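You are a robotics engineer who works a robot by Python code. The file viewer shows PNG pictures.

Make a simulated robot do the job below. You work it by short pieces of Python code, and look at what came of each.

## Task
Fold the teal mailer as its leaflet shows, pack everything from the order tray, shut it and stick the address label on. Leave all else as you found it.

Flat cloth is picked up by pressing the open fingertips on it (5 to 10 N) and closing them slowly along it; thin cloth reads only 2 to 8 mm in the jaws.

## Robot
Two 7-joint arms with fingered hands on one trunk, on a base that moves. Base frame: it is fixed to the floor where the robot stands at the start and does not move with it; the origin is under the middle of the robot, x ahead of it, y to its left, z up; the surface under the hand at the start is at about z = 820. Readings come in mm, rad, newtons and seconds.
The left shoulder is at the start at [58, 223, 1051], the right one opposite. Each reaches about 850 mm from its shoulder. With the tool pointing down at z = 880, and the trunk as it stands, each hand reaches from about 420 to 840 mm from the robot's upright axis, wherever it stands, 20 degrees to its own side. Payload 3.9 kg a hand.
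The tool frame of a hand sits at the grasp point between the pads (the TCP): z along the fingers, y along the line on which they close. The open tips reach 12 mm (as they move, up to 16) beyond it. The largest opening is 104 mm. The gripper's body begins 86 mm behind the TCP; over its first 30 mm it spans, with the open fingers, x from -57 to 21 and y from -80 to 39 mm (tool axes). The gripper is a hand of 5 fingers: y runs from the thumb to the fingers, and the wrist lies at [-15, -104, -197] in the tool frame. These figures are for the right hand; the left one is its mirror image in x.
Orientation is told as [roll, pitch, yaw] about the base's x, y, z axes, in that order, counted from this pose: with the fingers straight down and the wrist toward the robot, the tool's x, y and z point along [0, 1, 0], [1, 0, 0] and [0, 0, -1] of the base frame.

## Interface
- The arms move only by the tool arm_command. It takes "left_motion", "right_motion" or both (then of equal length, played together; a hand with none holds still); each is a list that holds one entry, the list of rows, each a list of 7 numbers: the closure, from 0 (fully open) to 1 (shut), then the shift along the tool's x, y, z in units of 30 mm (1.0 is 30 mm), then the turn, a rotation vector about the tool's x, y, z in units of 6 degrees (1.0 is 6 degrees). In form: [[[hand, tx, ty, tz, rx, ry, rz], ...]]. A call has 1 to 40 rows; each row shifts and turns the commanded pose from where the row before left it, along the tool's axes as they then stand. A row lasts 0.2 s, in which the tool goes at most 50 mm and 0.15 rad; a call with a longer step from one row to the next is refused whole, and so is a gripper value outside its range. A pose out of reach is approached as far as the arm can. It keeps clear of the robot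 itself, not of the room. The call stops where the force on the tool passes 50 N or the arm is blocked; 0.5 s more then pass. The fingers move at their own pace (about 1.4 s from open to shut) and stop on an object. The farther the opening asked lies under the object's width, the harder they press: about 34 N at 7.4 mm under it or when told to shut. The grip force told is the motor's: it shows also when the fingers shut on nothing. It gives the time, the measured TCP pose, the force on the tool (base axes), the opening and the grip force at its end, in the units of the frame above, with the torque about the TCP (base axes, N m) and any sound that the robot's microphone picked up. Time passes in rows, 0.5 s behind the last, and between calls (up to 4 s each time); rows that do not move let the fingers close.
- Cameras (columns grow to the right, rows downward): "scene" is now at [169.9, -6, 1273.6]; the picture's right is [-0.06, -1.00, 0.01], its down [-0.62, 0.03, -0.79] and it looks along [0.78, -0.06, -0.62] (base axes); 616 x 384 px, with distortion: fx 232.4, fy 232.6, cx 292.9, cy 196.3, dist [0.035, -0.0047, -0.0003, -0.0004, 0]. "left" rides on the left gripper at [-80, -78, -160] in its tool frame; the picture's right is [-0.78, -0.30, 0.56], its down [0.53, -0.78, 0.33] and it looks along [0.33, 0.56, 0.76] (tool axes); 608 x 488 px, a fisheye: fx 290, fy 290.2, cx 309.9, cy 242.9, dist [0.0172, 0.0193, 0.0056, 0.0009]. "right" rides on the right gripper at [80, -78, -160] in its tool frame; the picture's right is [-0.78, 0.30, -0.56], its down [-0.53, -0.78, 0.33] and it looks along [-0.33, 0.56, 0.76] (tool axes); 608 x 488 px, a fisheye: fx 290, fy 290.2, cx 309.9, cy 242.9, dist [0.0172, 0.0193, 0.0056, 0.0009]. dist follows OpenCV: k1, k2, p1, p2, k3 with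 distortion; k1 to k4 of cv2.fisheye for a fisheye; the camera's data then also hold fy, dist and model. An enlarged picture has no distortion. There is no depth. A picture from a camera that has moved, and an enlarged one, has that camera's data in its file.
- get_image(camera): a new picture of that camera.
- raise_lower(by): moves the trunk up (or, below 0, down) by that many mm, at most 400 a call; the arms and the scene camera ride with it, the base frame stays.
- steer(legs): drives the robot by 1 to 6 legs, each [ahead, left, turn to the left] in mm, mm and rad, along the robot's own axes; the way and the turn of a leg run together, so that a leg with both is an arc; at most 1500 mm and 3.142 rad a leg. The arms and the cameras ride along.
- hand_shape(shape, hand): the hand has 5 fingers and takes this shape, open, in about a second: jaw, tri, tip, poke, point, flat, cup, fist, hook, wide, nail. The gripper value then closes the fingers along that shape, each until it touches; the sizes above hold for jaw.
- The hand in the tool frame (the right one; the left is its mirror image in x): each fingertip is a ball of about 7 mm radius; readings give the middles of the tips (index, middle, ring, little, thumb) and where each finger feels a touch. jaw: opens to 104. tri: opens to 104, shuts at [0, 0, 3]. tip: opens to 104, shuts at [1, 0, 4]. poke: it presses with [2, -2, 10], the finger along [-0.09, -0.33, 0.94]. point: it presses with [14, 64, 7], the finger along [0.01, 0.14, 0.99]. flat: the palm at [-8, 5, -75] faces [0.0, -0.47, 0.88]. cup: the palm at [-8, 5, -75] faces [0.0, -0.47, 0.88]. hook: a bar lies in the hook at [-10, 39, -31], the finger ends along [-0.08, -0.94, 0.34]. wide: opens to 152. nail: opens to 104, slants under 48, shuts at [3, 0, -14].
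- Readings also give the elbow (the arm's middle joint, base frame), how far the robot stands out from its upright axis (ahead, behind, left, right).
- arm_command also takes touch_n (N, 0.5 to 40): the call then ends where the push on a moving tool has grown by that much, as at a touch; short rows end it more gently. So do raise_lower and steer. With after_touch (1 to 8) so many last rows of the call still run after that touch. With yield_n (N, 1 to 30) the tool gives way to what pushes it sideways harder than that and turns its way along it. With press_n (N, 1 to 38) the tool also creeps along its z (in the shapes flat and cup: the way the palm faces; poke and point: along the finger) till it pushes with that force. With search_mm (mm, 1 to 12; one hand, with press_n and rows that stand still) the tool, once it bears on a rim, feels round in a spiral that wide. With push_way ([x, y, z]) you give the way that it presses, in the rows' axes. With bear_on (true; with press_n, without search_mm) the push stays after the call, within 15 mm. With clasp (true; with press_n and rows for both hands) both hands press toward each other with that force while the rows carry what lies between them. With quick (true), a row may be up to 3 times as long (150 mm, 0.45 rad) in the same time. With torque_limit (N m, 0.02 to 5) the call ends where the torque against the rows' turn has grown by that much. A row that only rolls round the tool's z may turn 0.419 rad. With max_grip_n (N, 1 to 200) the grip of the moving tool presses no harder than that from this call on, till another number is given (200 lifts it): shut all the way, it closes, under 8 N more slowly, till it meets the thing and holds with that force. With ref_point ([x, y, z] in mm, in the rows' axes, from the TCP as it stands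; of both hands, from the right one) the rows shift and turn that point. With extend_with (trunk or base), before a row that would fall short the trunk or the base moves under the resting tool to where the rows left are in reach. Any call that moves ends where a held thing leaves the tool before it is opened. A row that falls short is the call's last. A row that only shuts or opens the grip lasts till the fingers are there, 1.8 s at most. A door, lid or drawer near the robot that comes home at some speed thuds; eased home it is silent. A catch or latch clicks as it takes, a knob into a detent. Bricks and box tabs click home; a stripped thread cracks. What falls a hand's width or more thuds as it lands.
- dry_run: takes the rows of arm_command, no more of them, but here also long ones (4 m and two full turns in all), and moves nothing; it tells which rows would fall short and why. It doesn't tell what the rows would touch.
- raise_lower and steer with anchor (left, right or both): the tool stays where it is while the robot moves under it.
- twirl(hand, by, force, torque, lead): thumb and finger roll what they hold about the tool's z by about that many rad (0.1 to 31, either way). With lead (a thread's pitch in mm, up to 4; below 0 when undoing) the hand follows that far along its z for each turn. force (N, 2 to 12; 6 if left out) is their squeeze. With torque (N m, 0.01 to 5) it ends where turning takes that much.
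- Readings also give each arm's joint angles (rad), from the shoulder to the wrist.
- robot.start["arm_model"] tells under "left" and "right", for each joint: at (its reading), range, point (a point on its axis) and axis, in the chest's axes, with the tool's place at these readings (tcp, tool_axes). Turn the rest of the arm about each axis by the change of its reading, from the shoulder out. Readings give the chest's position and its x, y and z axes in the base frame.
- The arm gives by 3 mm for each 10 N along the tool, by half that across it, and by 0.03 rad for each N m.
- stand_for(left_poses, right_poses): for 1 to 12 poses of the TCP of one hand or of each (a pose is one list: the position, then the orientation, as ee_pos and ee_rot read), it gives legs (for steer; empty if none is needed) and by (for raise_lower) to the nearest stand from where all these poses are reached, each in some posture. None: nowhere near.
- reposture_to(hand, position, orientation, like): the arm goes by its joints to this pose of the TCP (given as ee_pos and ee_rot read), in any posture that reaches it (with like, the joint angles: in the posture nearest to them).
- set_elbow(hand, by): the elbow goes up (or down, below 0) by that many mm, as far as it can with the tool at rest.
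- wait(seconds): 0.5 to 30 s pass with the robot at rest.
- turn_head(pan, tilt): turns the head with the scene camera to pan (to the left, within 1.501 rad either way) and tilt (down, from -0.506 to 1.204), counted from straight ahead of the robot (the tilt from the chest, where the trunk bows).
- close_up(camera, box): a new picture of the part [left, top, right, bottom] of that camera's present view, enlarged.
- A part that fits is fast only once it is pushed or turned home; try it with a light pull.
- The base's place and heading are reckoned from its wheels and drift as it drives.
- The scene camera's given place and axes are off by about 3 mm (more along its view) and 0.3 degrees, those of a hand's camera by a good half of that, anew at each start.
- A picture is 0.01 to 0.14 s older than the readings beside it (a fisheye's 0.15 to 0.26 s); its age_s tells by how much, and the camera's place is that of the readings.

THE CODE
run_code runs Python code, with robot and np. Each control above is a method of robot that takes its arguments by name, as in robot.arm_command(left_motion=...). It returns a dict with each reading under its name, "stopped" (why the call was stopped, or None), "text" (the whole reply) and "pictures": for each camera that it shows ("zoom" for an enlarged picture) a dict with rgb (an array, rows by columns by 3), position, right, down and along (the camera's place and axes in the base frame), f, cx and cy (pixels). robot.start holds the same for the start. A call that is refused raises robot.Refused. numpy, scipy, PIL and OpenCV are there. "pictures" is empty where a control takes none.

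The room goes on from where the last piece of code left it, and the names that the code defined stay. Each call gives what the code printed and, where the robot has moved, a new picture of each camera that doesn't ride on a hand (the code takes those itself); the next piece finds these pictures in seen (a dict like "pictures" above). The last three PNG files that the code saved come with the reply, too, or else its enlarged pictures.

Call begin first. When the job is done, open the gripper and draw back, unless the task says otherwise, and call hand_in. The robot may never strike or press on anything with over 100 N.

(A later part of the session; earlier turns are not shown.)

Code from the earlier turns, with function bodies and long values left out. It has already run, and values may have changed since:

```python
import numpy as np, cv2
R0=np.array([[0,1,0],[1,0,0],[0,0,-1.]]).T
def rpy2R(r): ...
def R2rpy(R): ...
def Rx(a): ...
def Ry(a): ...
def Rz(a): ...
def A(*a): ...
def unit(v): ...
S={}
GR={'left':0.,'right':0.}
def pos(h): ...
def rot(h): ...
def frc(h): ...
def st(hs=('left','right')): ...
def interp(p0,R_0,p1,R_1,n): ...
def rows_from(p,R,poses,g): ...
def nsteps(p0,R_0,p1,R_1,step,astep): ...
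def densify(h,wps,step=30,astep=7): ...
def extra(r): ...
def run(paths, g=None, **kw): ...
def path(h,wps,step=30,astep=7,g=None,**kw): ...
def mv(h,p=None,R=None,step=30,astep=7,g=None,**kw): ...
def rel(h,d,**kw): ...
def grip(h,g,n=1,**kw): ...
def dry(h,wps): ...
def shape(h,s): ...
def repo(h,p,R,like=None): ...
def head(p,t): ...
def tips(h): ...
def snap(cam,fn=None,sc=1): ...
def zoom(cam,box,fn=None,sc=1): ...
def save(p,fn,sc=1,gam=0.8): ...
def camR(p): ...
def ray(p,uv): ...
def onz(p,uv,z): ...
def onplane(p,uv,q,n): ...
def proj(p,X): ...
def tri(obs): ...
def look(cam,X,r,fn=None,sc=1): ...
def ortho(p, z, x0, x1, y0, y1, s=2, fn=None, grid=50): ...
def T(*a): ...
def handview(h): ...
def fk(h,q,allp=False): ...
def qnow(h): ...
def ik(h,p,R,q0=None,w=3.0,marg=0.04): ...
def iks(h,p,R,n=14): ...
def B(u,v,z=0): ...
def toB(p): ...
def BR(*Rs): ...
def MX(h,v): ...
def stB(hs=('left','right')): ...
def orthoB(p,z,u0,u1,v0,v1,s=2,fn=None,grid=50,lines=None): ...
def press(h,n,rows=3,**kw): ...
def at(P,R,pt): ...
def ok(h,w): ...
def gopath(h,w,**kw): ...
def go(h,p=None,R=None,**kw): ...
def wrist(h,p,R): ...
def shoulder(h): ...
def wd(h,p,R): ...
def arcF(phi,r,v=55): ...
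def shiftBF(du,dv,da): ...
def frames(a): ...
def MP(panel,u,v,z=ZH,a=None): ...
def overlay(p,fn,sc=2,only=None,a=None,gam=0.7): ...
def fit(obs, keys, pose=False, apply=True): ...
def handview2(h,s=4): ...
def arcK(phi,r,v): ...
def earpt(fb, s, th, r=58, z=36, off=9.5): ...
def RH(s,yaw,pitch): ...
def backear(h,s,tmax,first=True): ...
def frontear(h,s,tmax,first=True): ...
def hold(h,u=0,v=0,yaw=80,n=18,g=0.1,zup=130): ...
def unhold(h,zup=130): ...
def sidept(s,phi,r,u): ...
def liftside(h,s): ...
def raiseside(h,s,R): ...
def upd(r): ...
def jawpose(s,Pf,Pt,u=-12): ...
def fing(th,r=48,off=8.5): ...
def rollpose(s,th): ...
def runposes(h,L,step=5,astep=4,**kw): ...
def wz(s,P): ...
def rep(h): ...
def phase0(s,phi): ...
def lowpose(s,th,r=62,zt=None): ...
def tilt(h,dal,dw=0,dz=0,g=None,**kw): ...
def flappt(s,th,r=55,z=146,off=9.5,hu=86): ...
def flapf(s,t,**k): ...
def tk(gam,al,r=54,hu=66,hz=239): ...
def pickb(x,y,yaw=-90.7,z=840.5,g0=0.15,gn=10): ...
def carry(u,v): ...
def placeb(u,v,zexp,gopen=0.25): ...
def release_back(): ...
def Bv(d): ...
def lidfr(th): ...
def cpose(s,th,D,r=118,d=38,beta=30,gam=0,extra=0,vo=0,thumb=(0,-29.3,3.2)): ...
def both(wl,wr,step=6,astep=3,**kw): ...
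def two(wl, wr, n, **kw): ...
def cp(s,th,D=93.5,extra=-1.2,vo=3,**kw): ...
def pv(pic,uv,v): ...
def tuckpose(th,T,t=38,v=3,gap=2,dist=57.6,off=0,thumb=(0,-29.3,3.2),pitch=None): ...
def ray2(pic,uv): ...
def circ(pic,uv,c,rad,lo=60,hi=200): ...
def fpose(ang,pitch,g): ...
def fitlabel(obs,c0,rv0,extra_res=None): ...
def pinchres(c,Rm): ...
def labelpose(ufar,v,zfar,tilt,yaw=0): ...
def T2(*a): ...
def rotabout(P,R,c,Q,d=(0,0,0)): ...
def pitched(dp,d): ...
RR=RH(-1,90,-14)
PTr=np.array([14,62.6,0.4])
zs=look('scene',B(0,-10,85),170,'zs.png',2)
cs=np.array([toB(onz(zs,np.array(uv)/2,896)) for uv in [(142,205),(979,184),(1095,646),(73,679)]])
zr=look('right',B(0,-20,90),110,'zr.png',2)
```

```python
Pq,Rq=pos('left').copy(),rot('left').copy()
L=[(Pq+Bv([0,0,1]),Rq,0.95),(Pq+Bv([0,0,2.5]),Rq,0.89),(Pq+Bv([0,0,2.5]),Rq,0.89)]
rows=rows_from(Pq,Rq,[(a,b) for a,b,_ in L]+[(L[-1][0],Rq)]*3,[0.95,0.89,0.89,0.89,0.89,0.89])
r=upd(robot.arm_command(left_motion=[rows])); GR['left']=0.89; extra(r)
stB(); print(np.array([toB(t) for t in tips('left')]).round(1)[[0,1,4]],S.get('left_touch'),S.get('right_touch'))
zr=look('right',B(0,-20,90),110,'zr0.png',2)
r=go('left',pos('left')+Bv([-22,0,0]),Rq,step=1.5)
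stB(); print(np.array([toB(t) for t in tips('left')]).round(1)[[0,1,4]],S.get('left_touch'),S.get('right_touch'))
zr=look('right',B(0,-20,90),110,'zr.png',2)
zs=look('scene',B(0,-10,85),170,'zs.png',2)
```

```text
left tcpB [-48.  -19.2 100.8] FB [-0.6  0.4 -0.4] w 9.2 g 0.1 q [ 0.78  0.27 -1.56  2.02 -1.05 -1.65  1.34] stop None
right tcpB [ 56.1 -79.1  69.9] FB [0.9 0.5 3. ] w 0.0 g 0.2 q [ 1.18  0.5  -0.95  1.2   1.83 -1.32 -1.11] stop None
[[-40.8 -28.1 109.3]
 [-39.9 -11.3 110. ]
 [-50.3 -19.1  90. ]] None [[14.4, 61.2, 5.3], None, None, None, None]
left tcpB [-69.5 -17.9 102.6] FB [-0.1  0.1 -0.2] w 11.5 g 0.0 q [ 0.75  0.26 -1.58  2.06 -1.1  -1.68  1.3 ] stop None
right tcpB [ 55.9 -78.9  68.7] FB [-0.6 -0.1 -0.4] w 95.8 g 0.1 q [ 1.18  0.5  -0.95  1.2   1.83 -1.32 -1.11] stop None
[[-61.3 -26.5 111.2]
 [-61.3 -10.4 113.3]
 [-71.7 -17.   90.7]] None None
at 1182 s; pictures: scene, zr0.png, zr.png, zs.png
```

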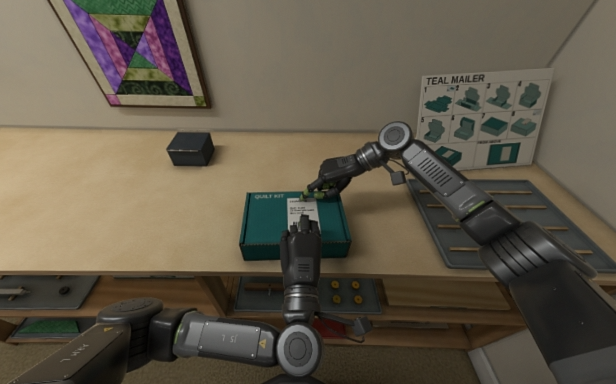

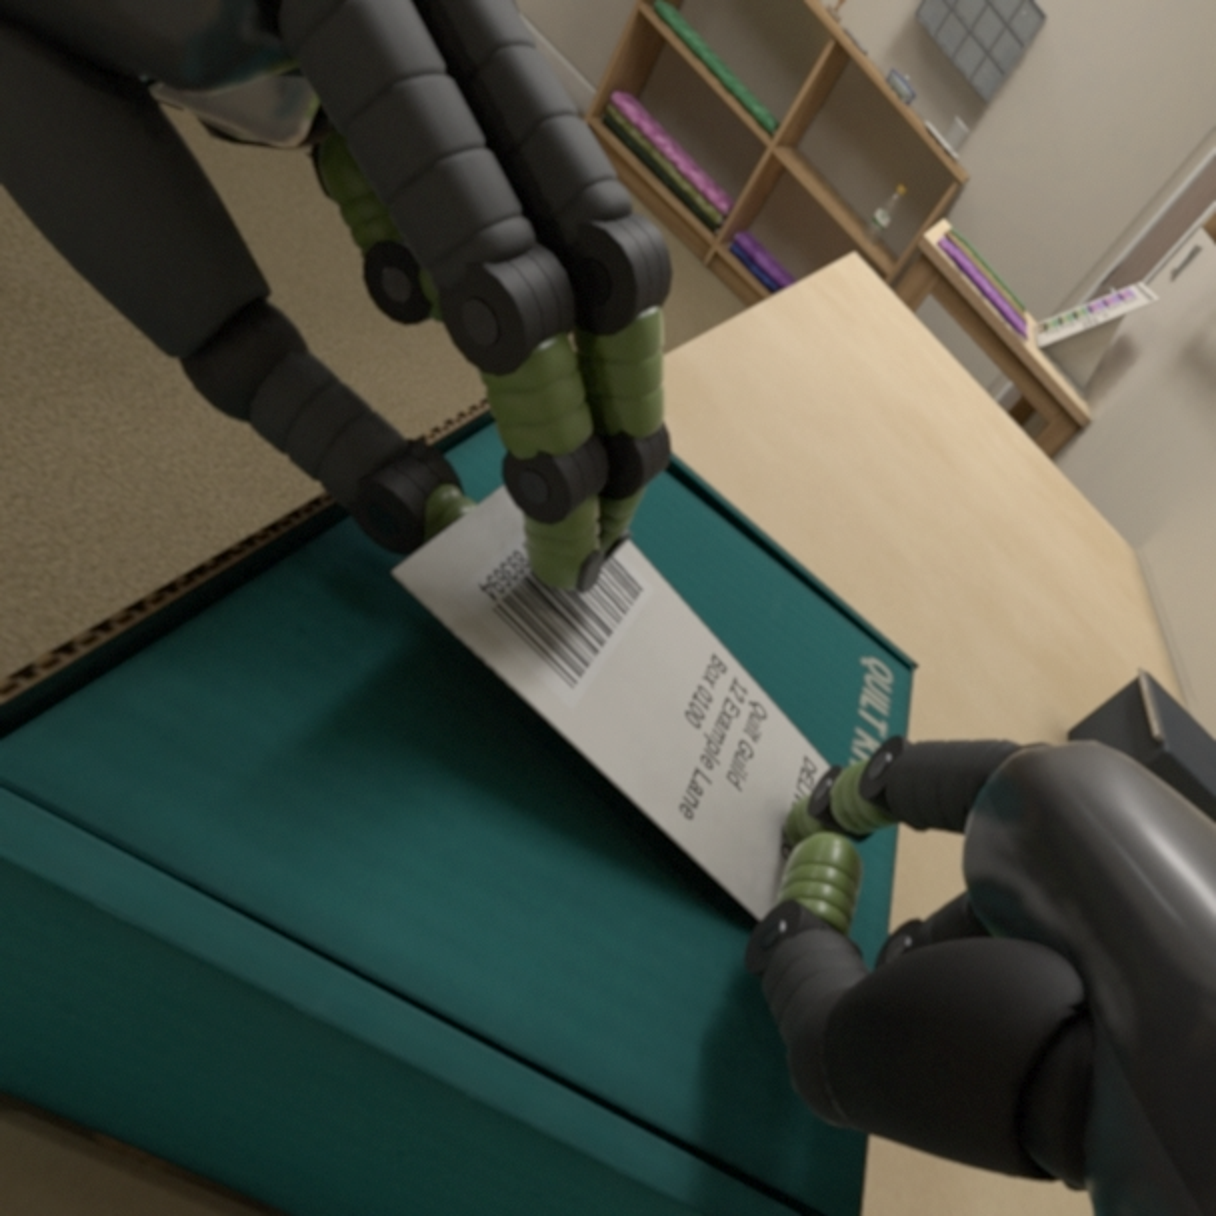

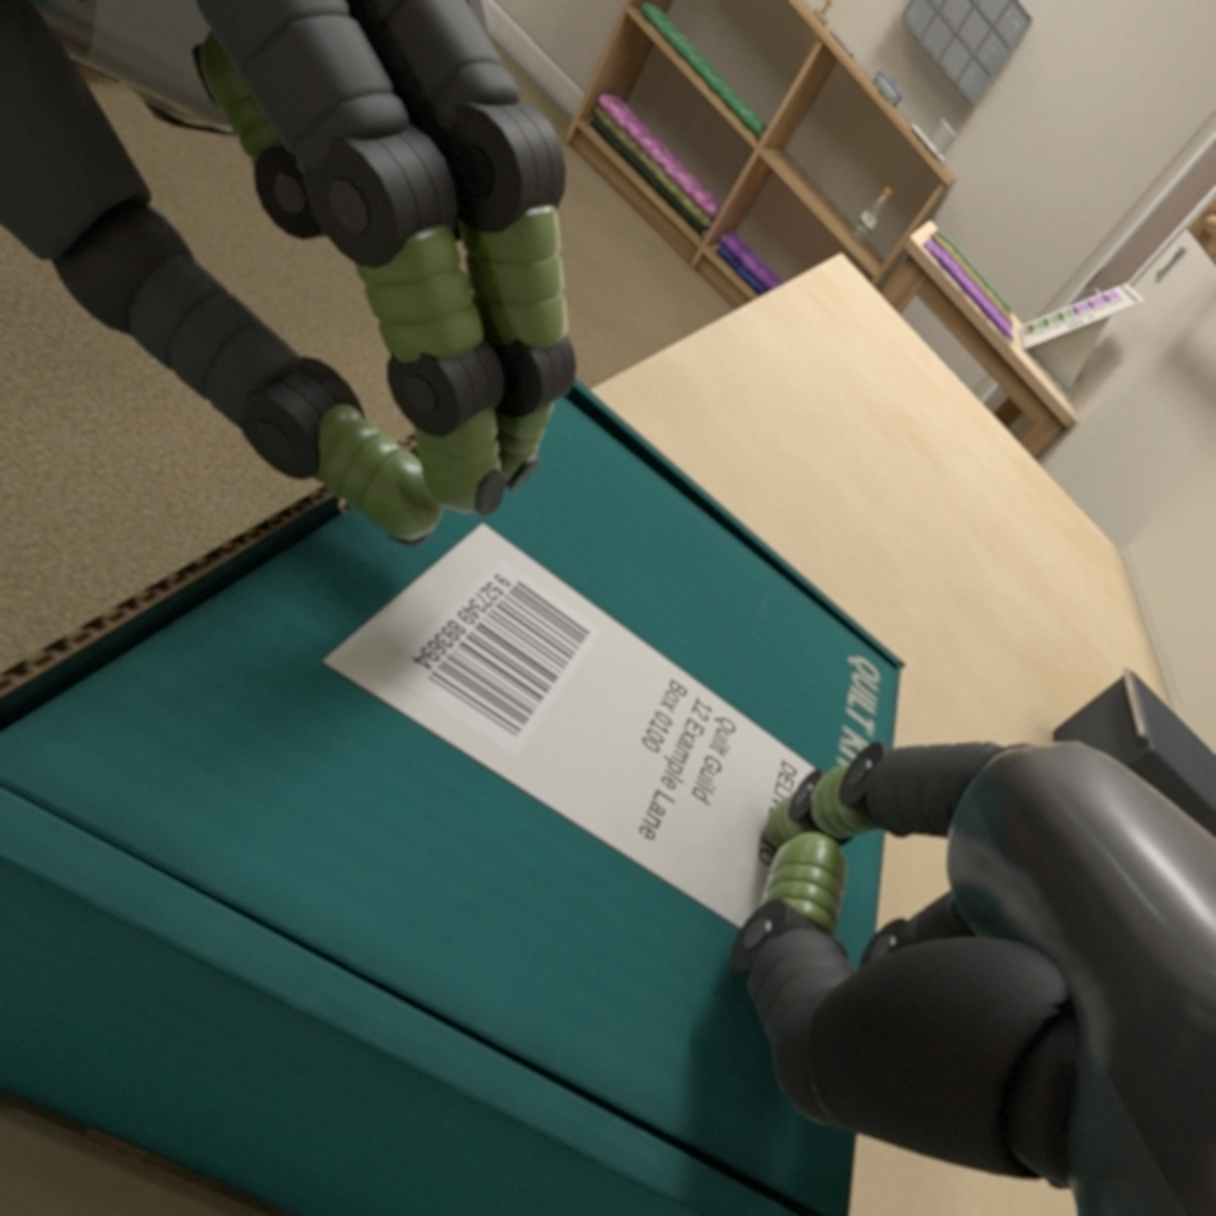

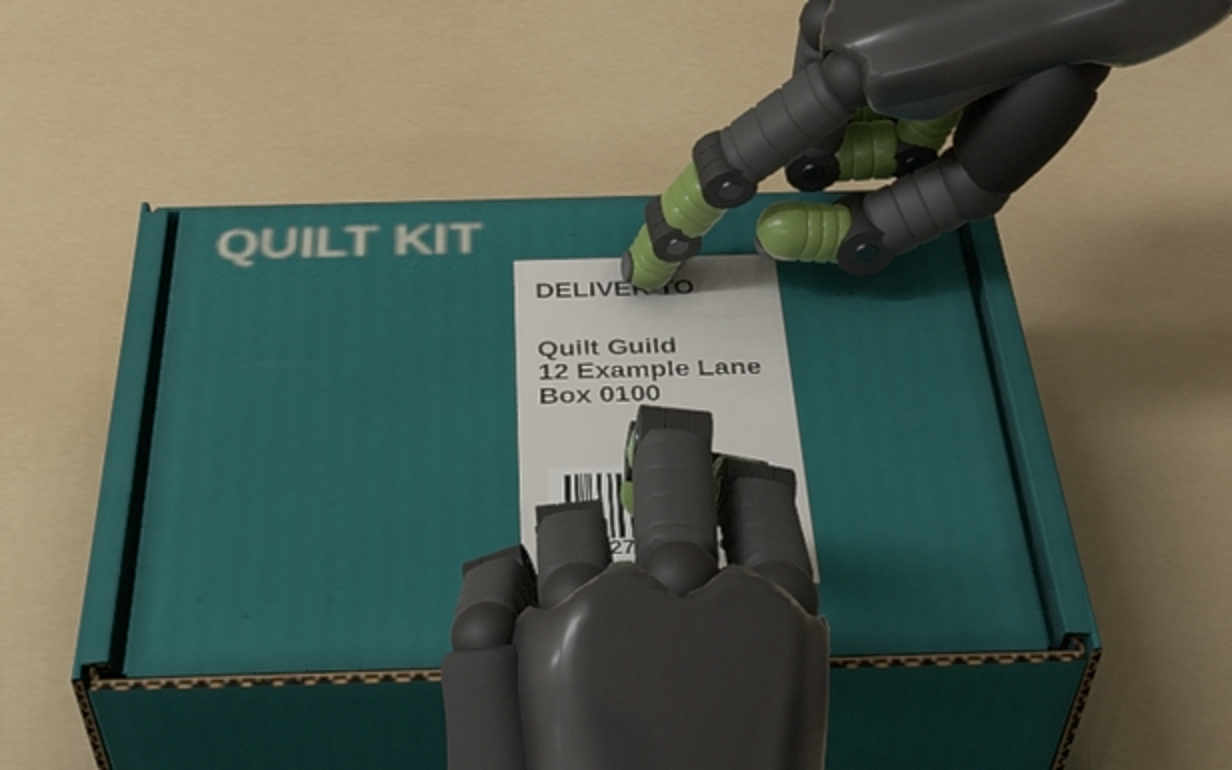

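```python
gopath('left',[(pos('left')+Bv([0,0,40]),Rq),(B(-40,120,170),BR(Rz(-15),Ry(-45))),(B(-20,290,190),BR(Rz(-25),Ry(-15)))],step=22,astep=5)
gopath('right',[at(B(43.5,-18,110),RR,PTr),at(B(40,-110,150),RR,PTr)],step=12)
zs=look('scene',B(0,0,76),160,'zs.png',2)
st()
```

```text
DRY left left hand would fall short: row 2, 3 (row 2: joint 4 at its end (1 is at the shoulder); short by 23.0 mm and 0.07 rad; another posture of the arm reaches the last pose; with extend_with the robot looks for a place from which the rows are in reach)
Traceback (most recent call last):
  File "code155", line 1, in <module>
    gopath('left',[(pos('left')+Bv([0,0,40]),Rq),(B(-40,120,170),BR(Rz(-15),Ry(-45))),(B(-20,290,190),BR(Rz(-25),Ry(-15)))],step=22,astep=5)
    ~~~~~~^^^^^^^^^^^^^^^^^^^^^^^^^^^^^^^^^^^^^^^^^^^^^^^^^^^^^^^^^^^^^^^^^^^^^^^^^^^^^^^^^^^^^^^^^^^^^^^^^^^^^^^^^^^^^^^^^^^^^^^^^^^^^^^^^^
  File "code15", line 8, in gopath
    if not ok(h,w): raise RuntimeError('not reachable')
                    ^^^^^^^^^^^^^^^^^^^^^^^^^^^^^^^^^^^
RuntimeError: not reachable
at 1182 s; pictures: scene
```

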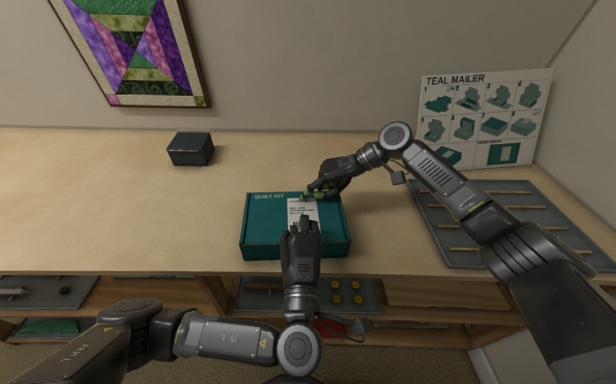

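```python
gopath('right',[at(B(43.5,-18,110),RR,PTr),at(B(40,-130,160),RR,PTr)],step=12)
gopath('left',[(pos('left')+Bv([0,0,35]),Rq),(B(40,100,160),BR(Rz(-15),Ry(-45))),(B(40,300,180),BR(Rz(-25),Ry(-15)))],step=22,astep=5)
zs=look('scene',B(0,0,76),160,'zs.png',2)
st()
```

```text
left p [591.7 137.2 997.6] rpy [ -0.1 -15.1 -22.4] F [ 0.3 -0.7  0.9] w 11.9 g 0.0 stop None
right p [ 629.3 -351.4  964.2] rpy [ -0.2 -14.   92.6] F [ 0.1 -0.6 -1.4] w 0.2 g 0.1 stop None
at 1190 s; pictures: scene, zs.png
```

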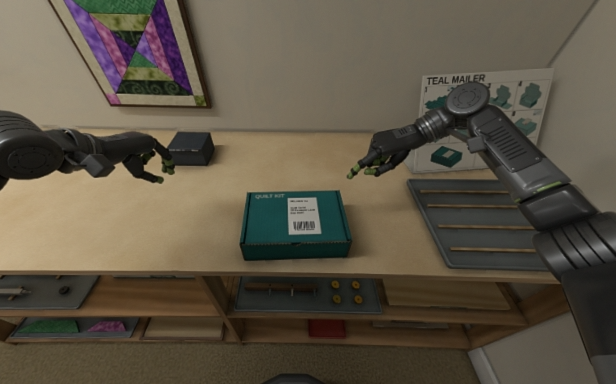

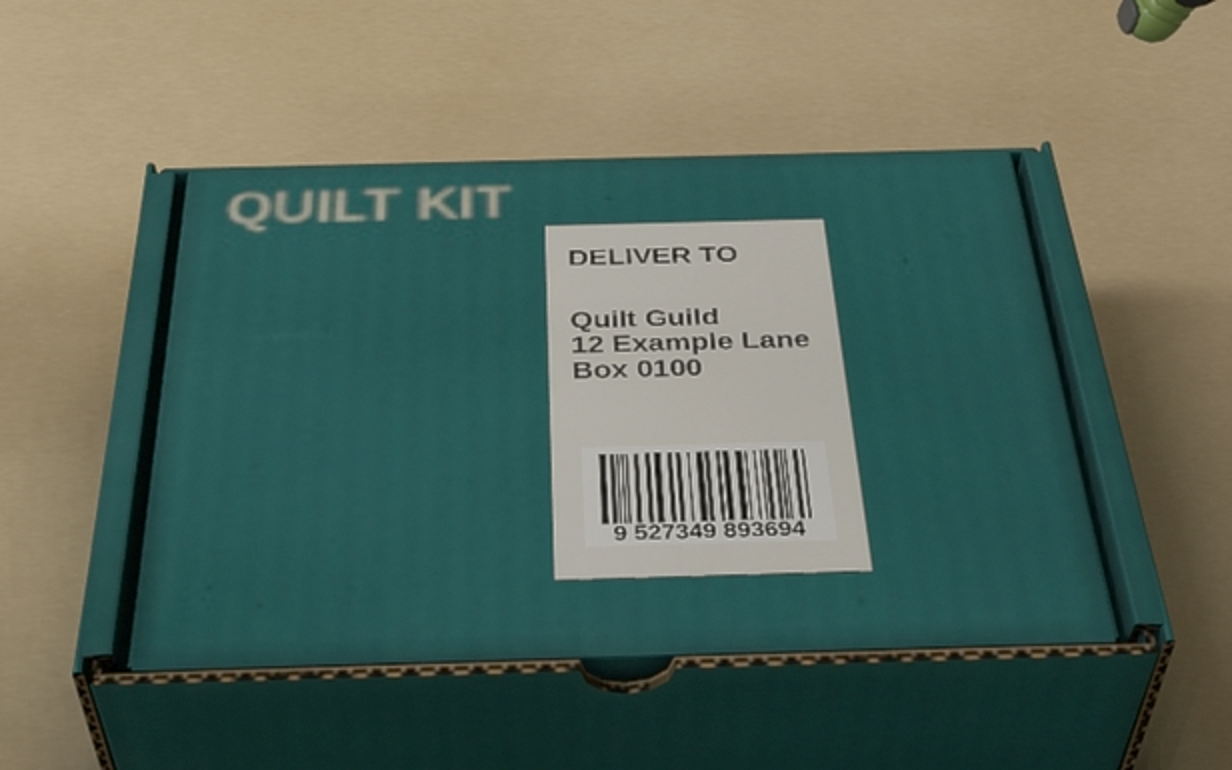

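```python
def measure(zs,lab,box):
    b=np.array([toB(onz(zs,np.array(uv)/2,896)) for uv in box]); l=np.array([toB(onz(zs,np.array(uv)/2,895)) for uv in lab])
    print('box',b[:,:2].round(1).tolist()); print('label',l[:,:2].round(1).tolist())
    print('offset',(l.mean(0)-b.mean(0))[:2].round(1),'yaw',np.degrees(np.arctan2(*((l[0]+l[1]-l[2]-l[3])[[1,0]]))).round(1),'box yaw',np.degrees(np.arctan2(*((b[0]+b[1]-b[2]-b[3])[[1,0]]))).round(1))
measure(zs,[(545,226),(823,219),(873,571),(554,580)],[(147,164),(1050,141),(1174,640),(73,674)])
DOWN=list(RR.T@np.array([0,0,-1.]))
def dab(u,v,N=6,rows=6):
    go('right',*at(B(u,v,92),RR,PTr),step=10)
    r=go('right',*at(B(u,v,77),RR,PTr),step=1.2,touch_n=2.5)
    r=press('right',N,rows=rows,push_way=DOWN)
    print((u,v),'tip',toB(tips('right')[0]).round(1),'F',frc('right').round(1),S.get('right_touch'),[l for l in r['text'].split('\n') if 'sound' in l.lower() or 'hear' in l.lower()])
    go('right',*at(B(u,v,94),RR,PTr),step=5)
go('right',*at(B(-2,-19,110),RR,PTr),step=20)
dab(-2,-19)
zs=look('scene',B(0,0,76),160,'zs.png',2)
```

```text
box [[85.0, 128.8], [85.5, -127.7], [-82.7, -127.1], [-83.0, 128.6]]
label [[57.8, 17.0], [57.8, -59.8], [-60.1, -59.4], [-60.0, 17.2]]
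offset [ -2.4 -21.9] yaw -0.2 box yaw -0.1
  >> stopped in row 13 (right hand): the force on the tool changed by as much as was asked; the commanded pose now lies on the row's line, as far along as the tool got
(-2, -19) tip [ -0.  -20.3  80.1] F [-0.8 -1.5  5.6] [[13.7, 61.5, 3.8], None, None, None, None] []
at 1199 s; pictures: scene, zs.png
```

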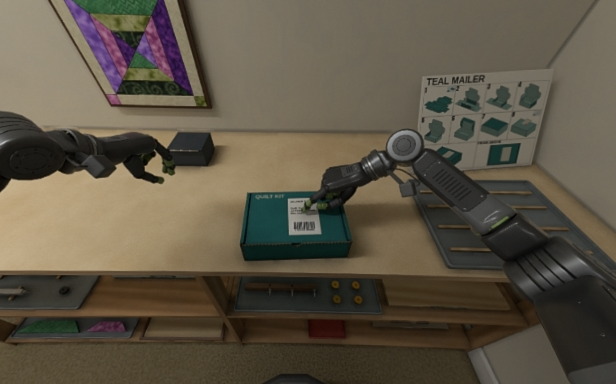

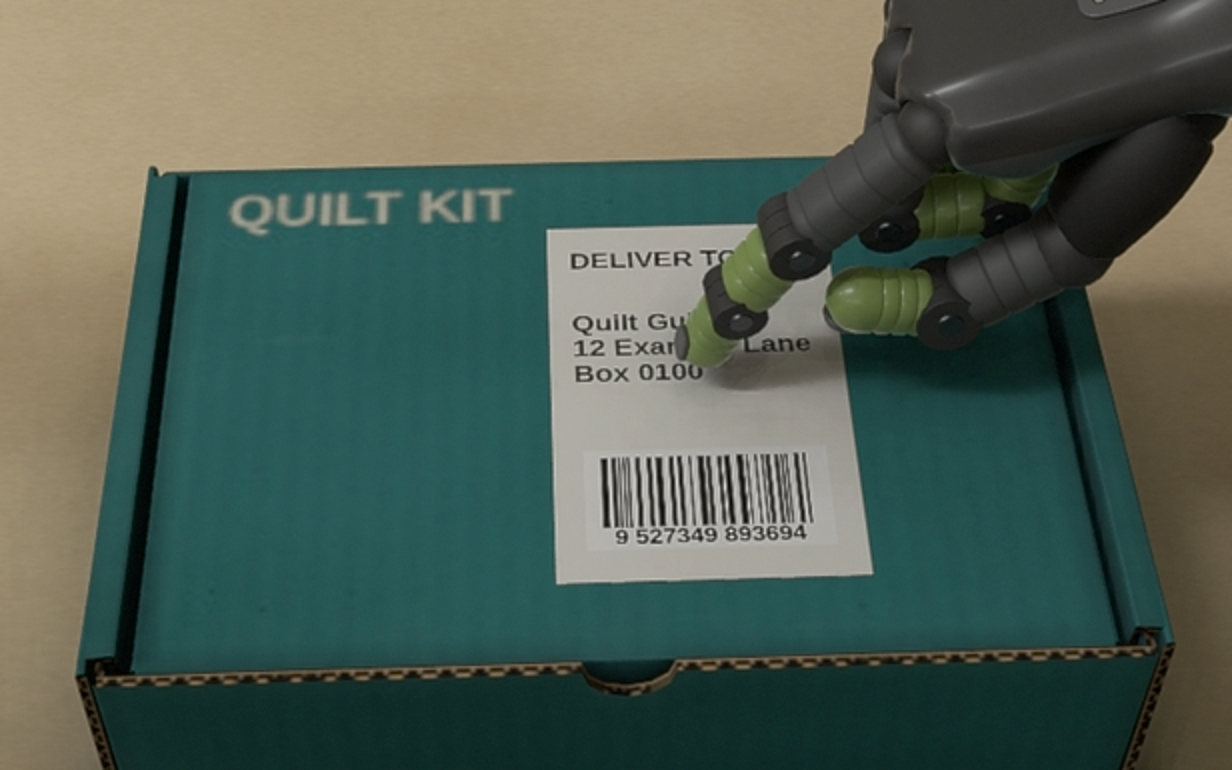

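```python
for u,v in [(40,6),(40,-44),(-3,-44),(-45,-44),(-45,-19),(-45,6),(-3,6),(40,-19),(-3,-19)]:
    dab(u,v,N=8,rows=6)
zs=look('scene',B(0,0,76),160,'zs.png',2)
```

```text
>> stopped in row 11 (right hand): the force on the tool changed by as much as was asked; the commanded pose now lies on the row's line, as far along as the tool got
(40, 6) tip [40.2  7.9 79.5] F [-1.3 -2.2  7.6] [[13.2, 63.1, 4.1], None, None, None, None] []
  >> stopped in row 13 (right hand): the force on the tool changed by as much as was asked; the commanded pose now lies on the row's line, as far along as the tool got
(40, -44) tip [ 41.6 -41.7  83.3] F [-1.2 -1.4  6.9] [[14.0, 64.1, 3.8], None, None, None, None] []
  >> stopped in row 13 (right hand): the force on the tool changed by as much as was asked; the commanded pose now lies on the row's line, as far along as the tool got
(-3, -44) tip [ -3.5 -44.   80.7] F [-1.3 -1.3  6.8] [[14.1, 62.5, 4.0], None, None, None, None] []
  >> stopped in row 13 (right hand): the force on the tool changed by as much as was asked; the commanded pose now lies on the row's line, as far along as the tool got
(-45, -44) tip [-45.3 -41.6  79.2] F [ 0.4 -2.1  8.4] [[14.0, 63.0, 3.7], None, None, None, None] []
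(-45, -19) tip [-45.2 -17.5  79.4] F [ 0.1 -1.7  7.8] [[13.8, 62.9, 3.7], None, None, None, None] []
  >> stopped in row 14 (right hand): the force on the tool changed by as much as was asked; the commanded pose now lies on the row's line, as far along as the tool got
(-45, 6) tip [-43.7   7.4  79.5] F [-0.1 -1.5  8.1] [[14.0, 63.0, 4.2], None, None, None, None] []
(-3, 6) tip [-3.   6.3 79.2] F [0.6 0.7 6.7] [[14.5, 63.6, 3.5], None, None, None, None] []
  >> stopped in row 12 (right hand): the force on the tool changed by as much as was asked; the commanded pose now lies on the row's line, as far along as the tool got
(40, -19) tip [ 40.2 -18.7  80.9] F [-0.5 -1.8  8.9] [[14.7, 62.3, 4.3], None, None, None, None] []
  >> stopped in row 13 (right hand): the force on the tool changed by as much as was asked; the commanded pose now lies on the row's line, as far along as the tool got
(-3, -19) tip [ -2.9 -18.9  80.6] F [-1.6 -0.5  6.9] [[14.8, 63.4, 4.0], None, None, None, None] []
at 1266 s; pictures: scene, zs.png
```

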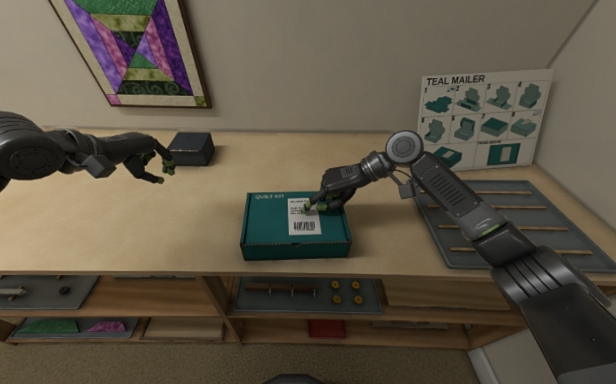

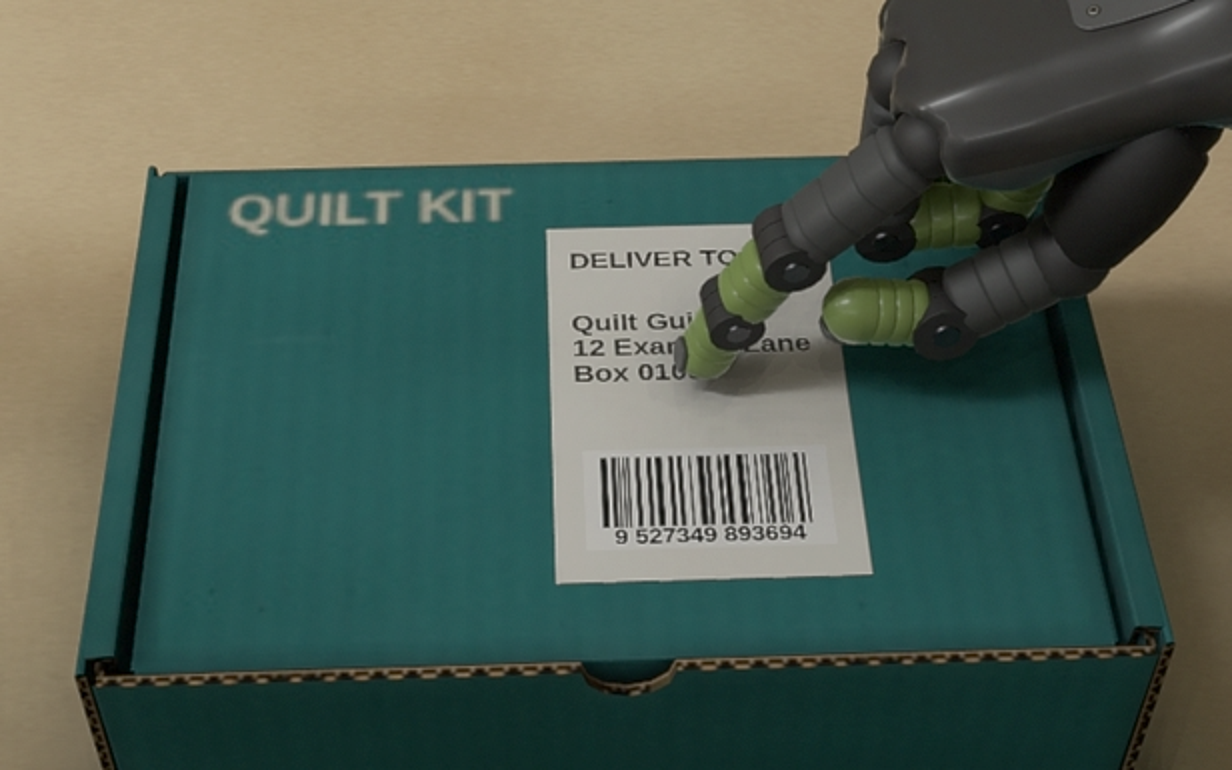

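```python
RR2=RH(-1,90,-18); 
go('right',*at(B(-5,-19,90),RR2,PTr),step=5)
r=go('right',*at(B(-5,-19,77),RR2,PTr),step=1.2,touch_n=2)
dn=list(rot('right').T@np.array([0,0,-1.]))
r=press('right',3,rows=4,push_way=dn)
t0=toB(tips('right')[0])
d=rot('right').T@Bv([0.75,0,0])/30
r=upd(robot.arm_command(right_motion=[[[GR['right'],*d,0,0,0]]*8+[[GR['right'],0,0,0,0,0,0]]*2],press_n=3,push_way=dn)); extra(r)
print(t0.round(1),toB(tips('right')[0]).round(1),frc('right').round(1),S.get('right_mean force'))
gopath('right',[at(B(1,-19,105),RR2,PTr),at(B(20,-160,165),RR2,PTr)],step=14)
zs=look('scene',B(0,0,76),160,'zs.png',2)
```

```text
>> stopped in row 11 (right hand): the force on the tool changed by as much as was asked; the commanded pose now lies on the row's line, as far along as the tool got
[ -5.4 -16.2  81.7] [  0.5 -17.8  82.5] [-1.4 -0.4  3. ] [-1.62, -0.05, 3.07]
at 1276 s; pictures: scene, zs.png
```

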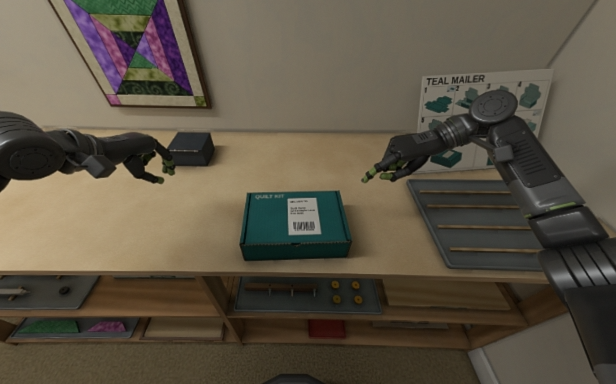

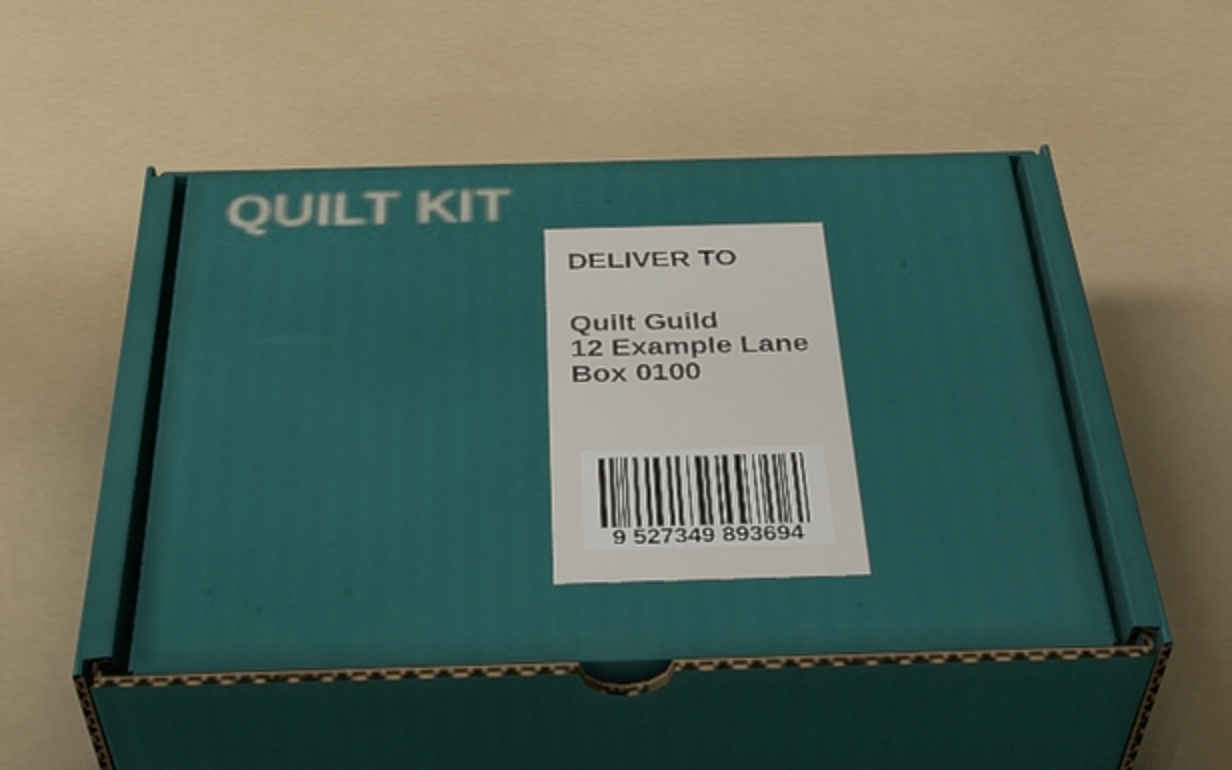

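```python
RR2=RH(-1,90,-22)
go('right',*at(B(-15,-19,105),RR2,PTr),step=20)
go('right',*at(B(-15,-19,90),RR2,PTr),step=5)
print(np.array([toB(t) for t in tips('right')]).round(1)[[0,4]])
r=go('right',*at(B(-15,-19,77),RR2,PTr),step=1.2,touch_n=2)
dn=list(rot('right').T@np.array([0,0,-1.]))
r=press('right',4,rows=4,push_way=dn)
t0=toB(tips('right')[0]); print(S.get('right_touch'))
d=rot('right').T@Bv([1.0,0,0])/30
r=upd(robot.arm_command(right_motion=[[[GR['right'],*d,0,0,0]]*16+[[GR['right'],0,0,0,0,0,0]]*2],press_n=4,push_way=dn)); extra(r)
print(t0.round(1),toB(tips('right')[0]).round(1),frc('right').round(1),S.get('right_mean force'),S.get('right_touch'))
gopath('right',[at(B(1,-19,105),RR2,PTr),at(B(20,-160,165),RR2,PTr)],step=14)
zs=look('scene',B(0,0,76),160,'zs.png',2)
```

```text
[[-13.1 -19.6  89.1]
 [-17.6 -58.5 100.9]]
  >> stopped in row 10 (right hand): the force on the tool changed by as much as was asked; the commanded pose now lies on the row's line, as far along as the tool got
[[14.3, 61.4, 3.5], None, None, None, None]
[-16.1 -19.3  79.2] [ -1.  -19.3  81.6] [-1.4  0.   5.1] [-1.65, -0.33, 4.44] [[12.6, 60.6, 5.3], None, None, None, None]
at 1290 s; pictures: scene, zs.png
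```

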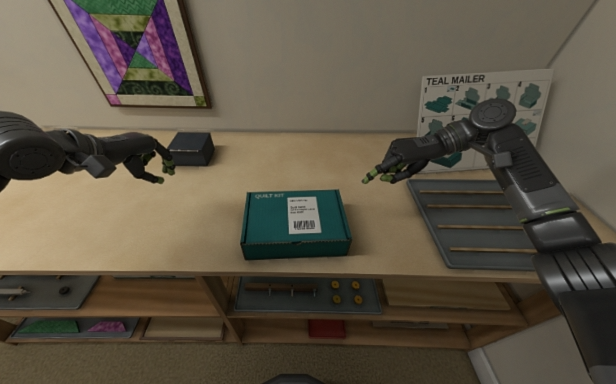

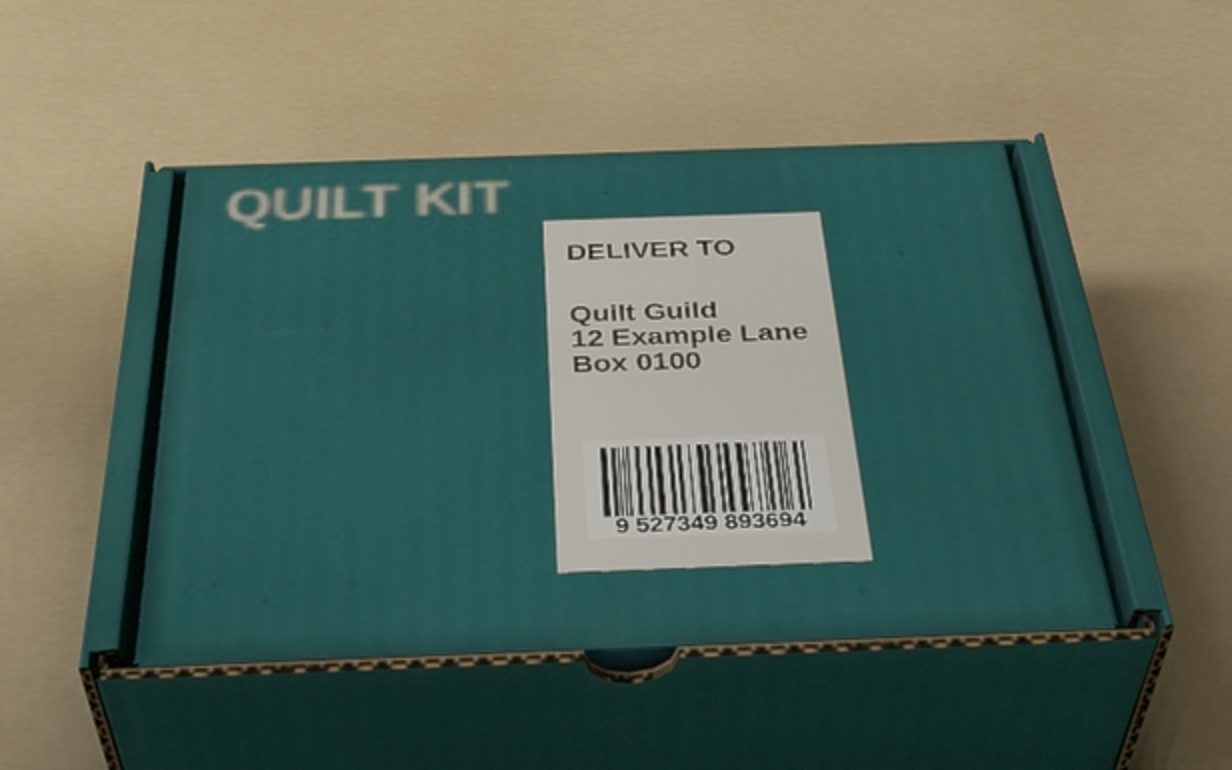

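```python
measure(zs,[(543,221),(820,211),(873,561),(558,573)],[(145,162),(1042,132),(1173,626),(80,668)])
gopath('right',[([590,-450,1040],Rz(40)@R0),([540,-480,1070],Rz(25)@R0)],step=25,astep=7)
gopath('left',[([550,170,1070],Rz(-25)@R0)],step=25,astep=7)
shape('right','jaw'); shape('left','jaw')
grip('right',0.0,5,max_grip_n=200); grip('left',0.0,5,max_grip_n=200)
r=upd(robot.steer(legs=[[-120,0,0]])); extra(r)
upd(robot.wait(seconds=5))
head(0,0.65)
st()
sc=snap('scene','sc.png',2)
zs=look('scene',B(0,0,60),190,'zs.png',2)
pl=snap('left','l.png',2)
```

```text
box [[87.0, 129.6], [90.4, -126.5], [-78.2, -128.2], [-80.8, 127.3]]
label [[60.7, 17.4], [61.9, -59.7], [-56.5, -60.1], [-57.4, 16.0]]
offset [ -2.4 -22.1] yaw 0.4 box yaw 0.7
left p [ 430.1  167.4 1069.9] rpy [  0.2  -0.2 -25. ] F [ 0.4  0.5 -0.4] w 102.8 g 0.1 stop None
right p [ 417.7 -481.3 1070. ] rpy [ 0.1  0.  24.8] F [-0.2  1.2  0.1] w 98.9 g 0.1 stop None
at 1306 s; pictures: scene, sc.png, zs.png, l.png
```

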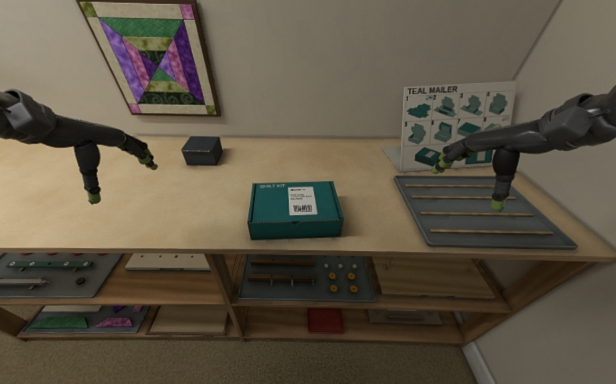

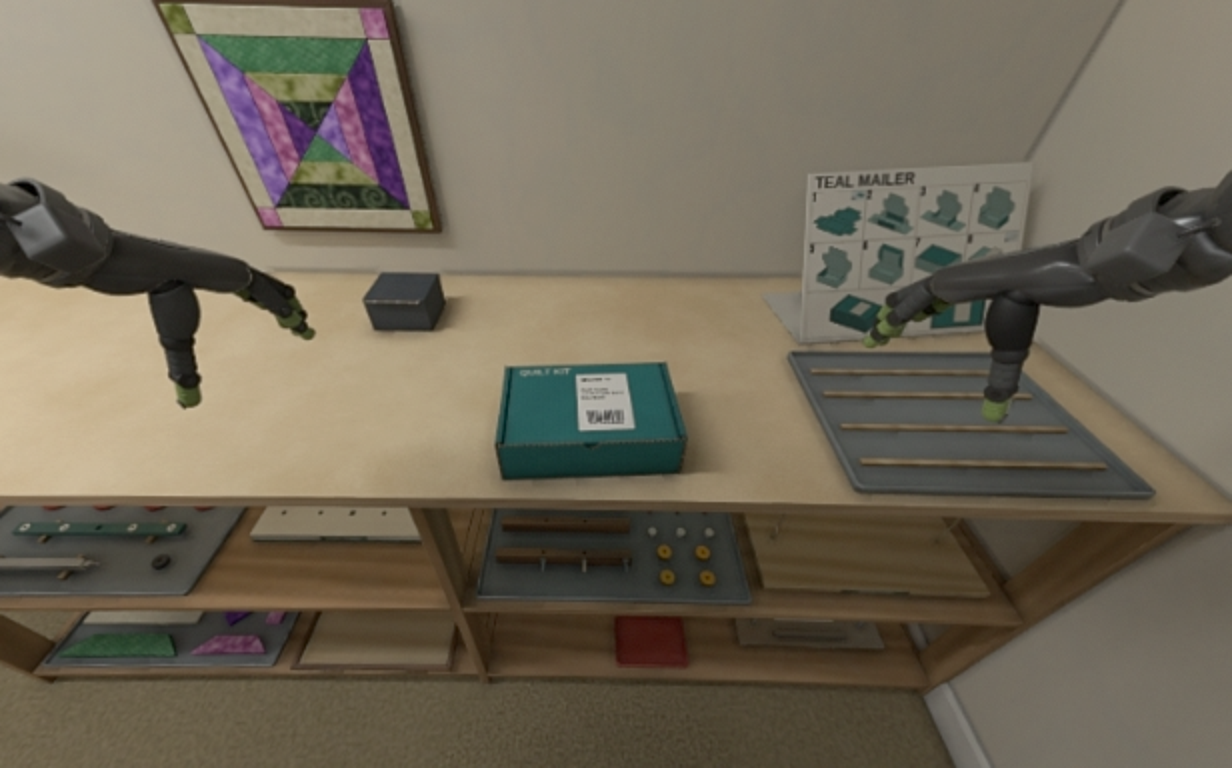

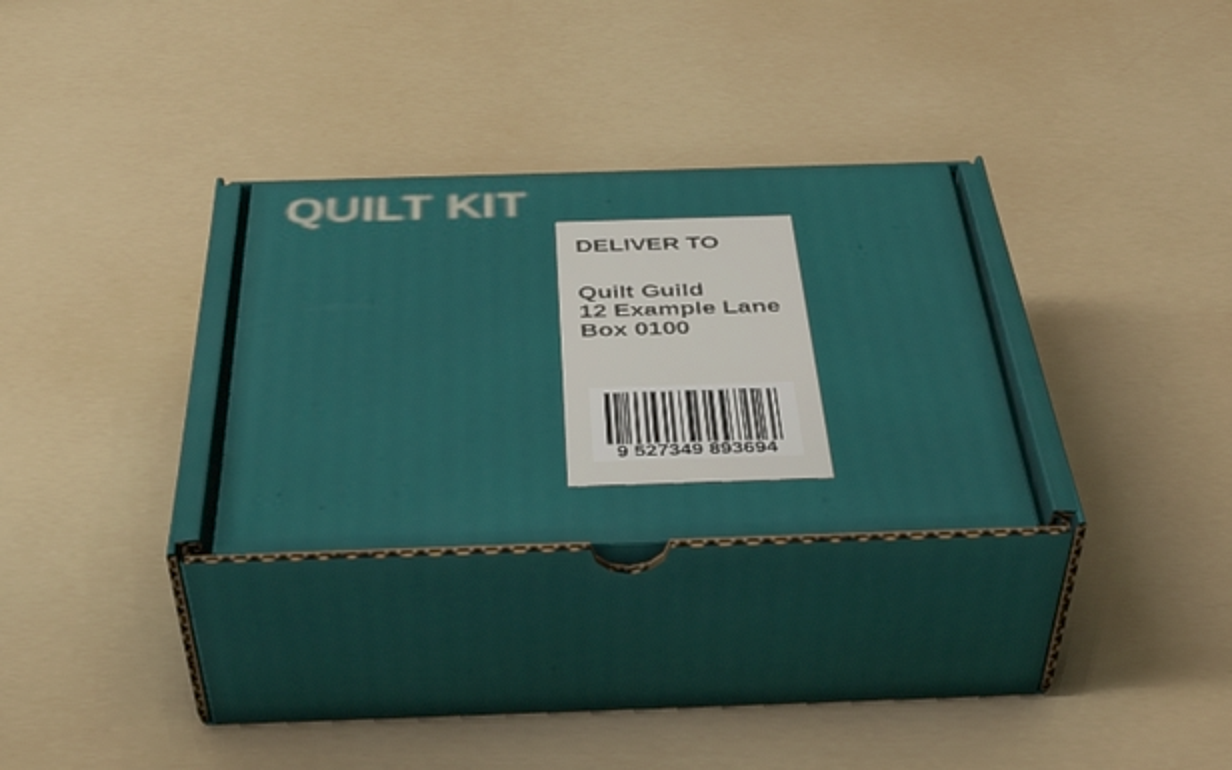

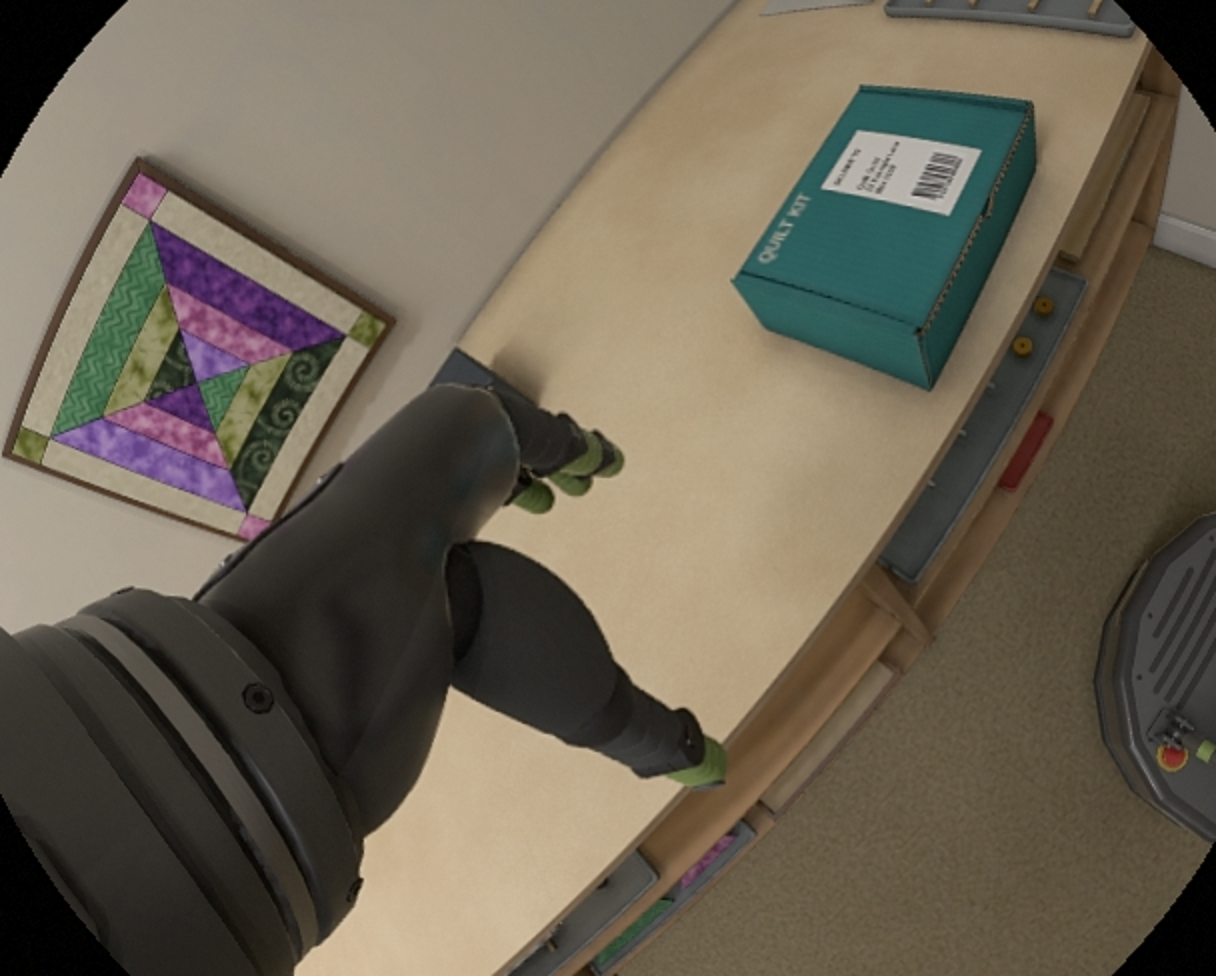

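Request:
hand_in()

```text
Handed in.
```

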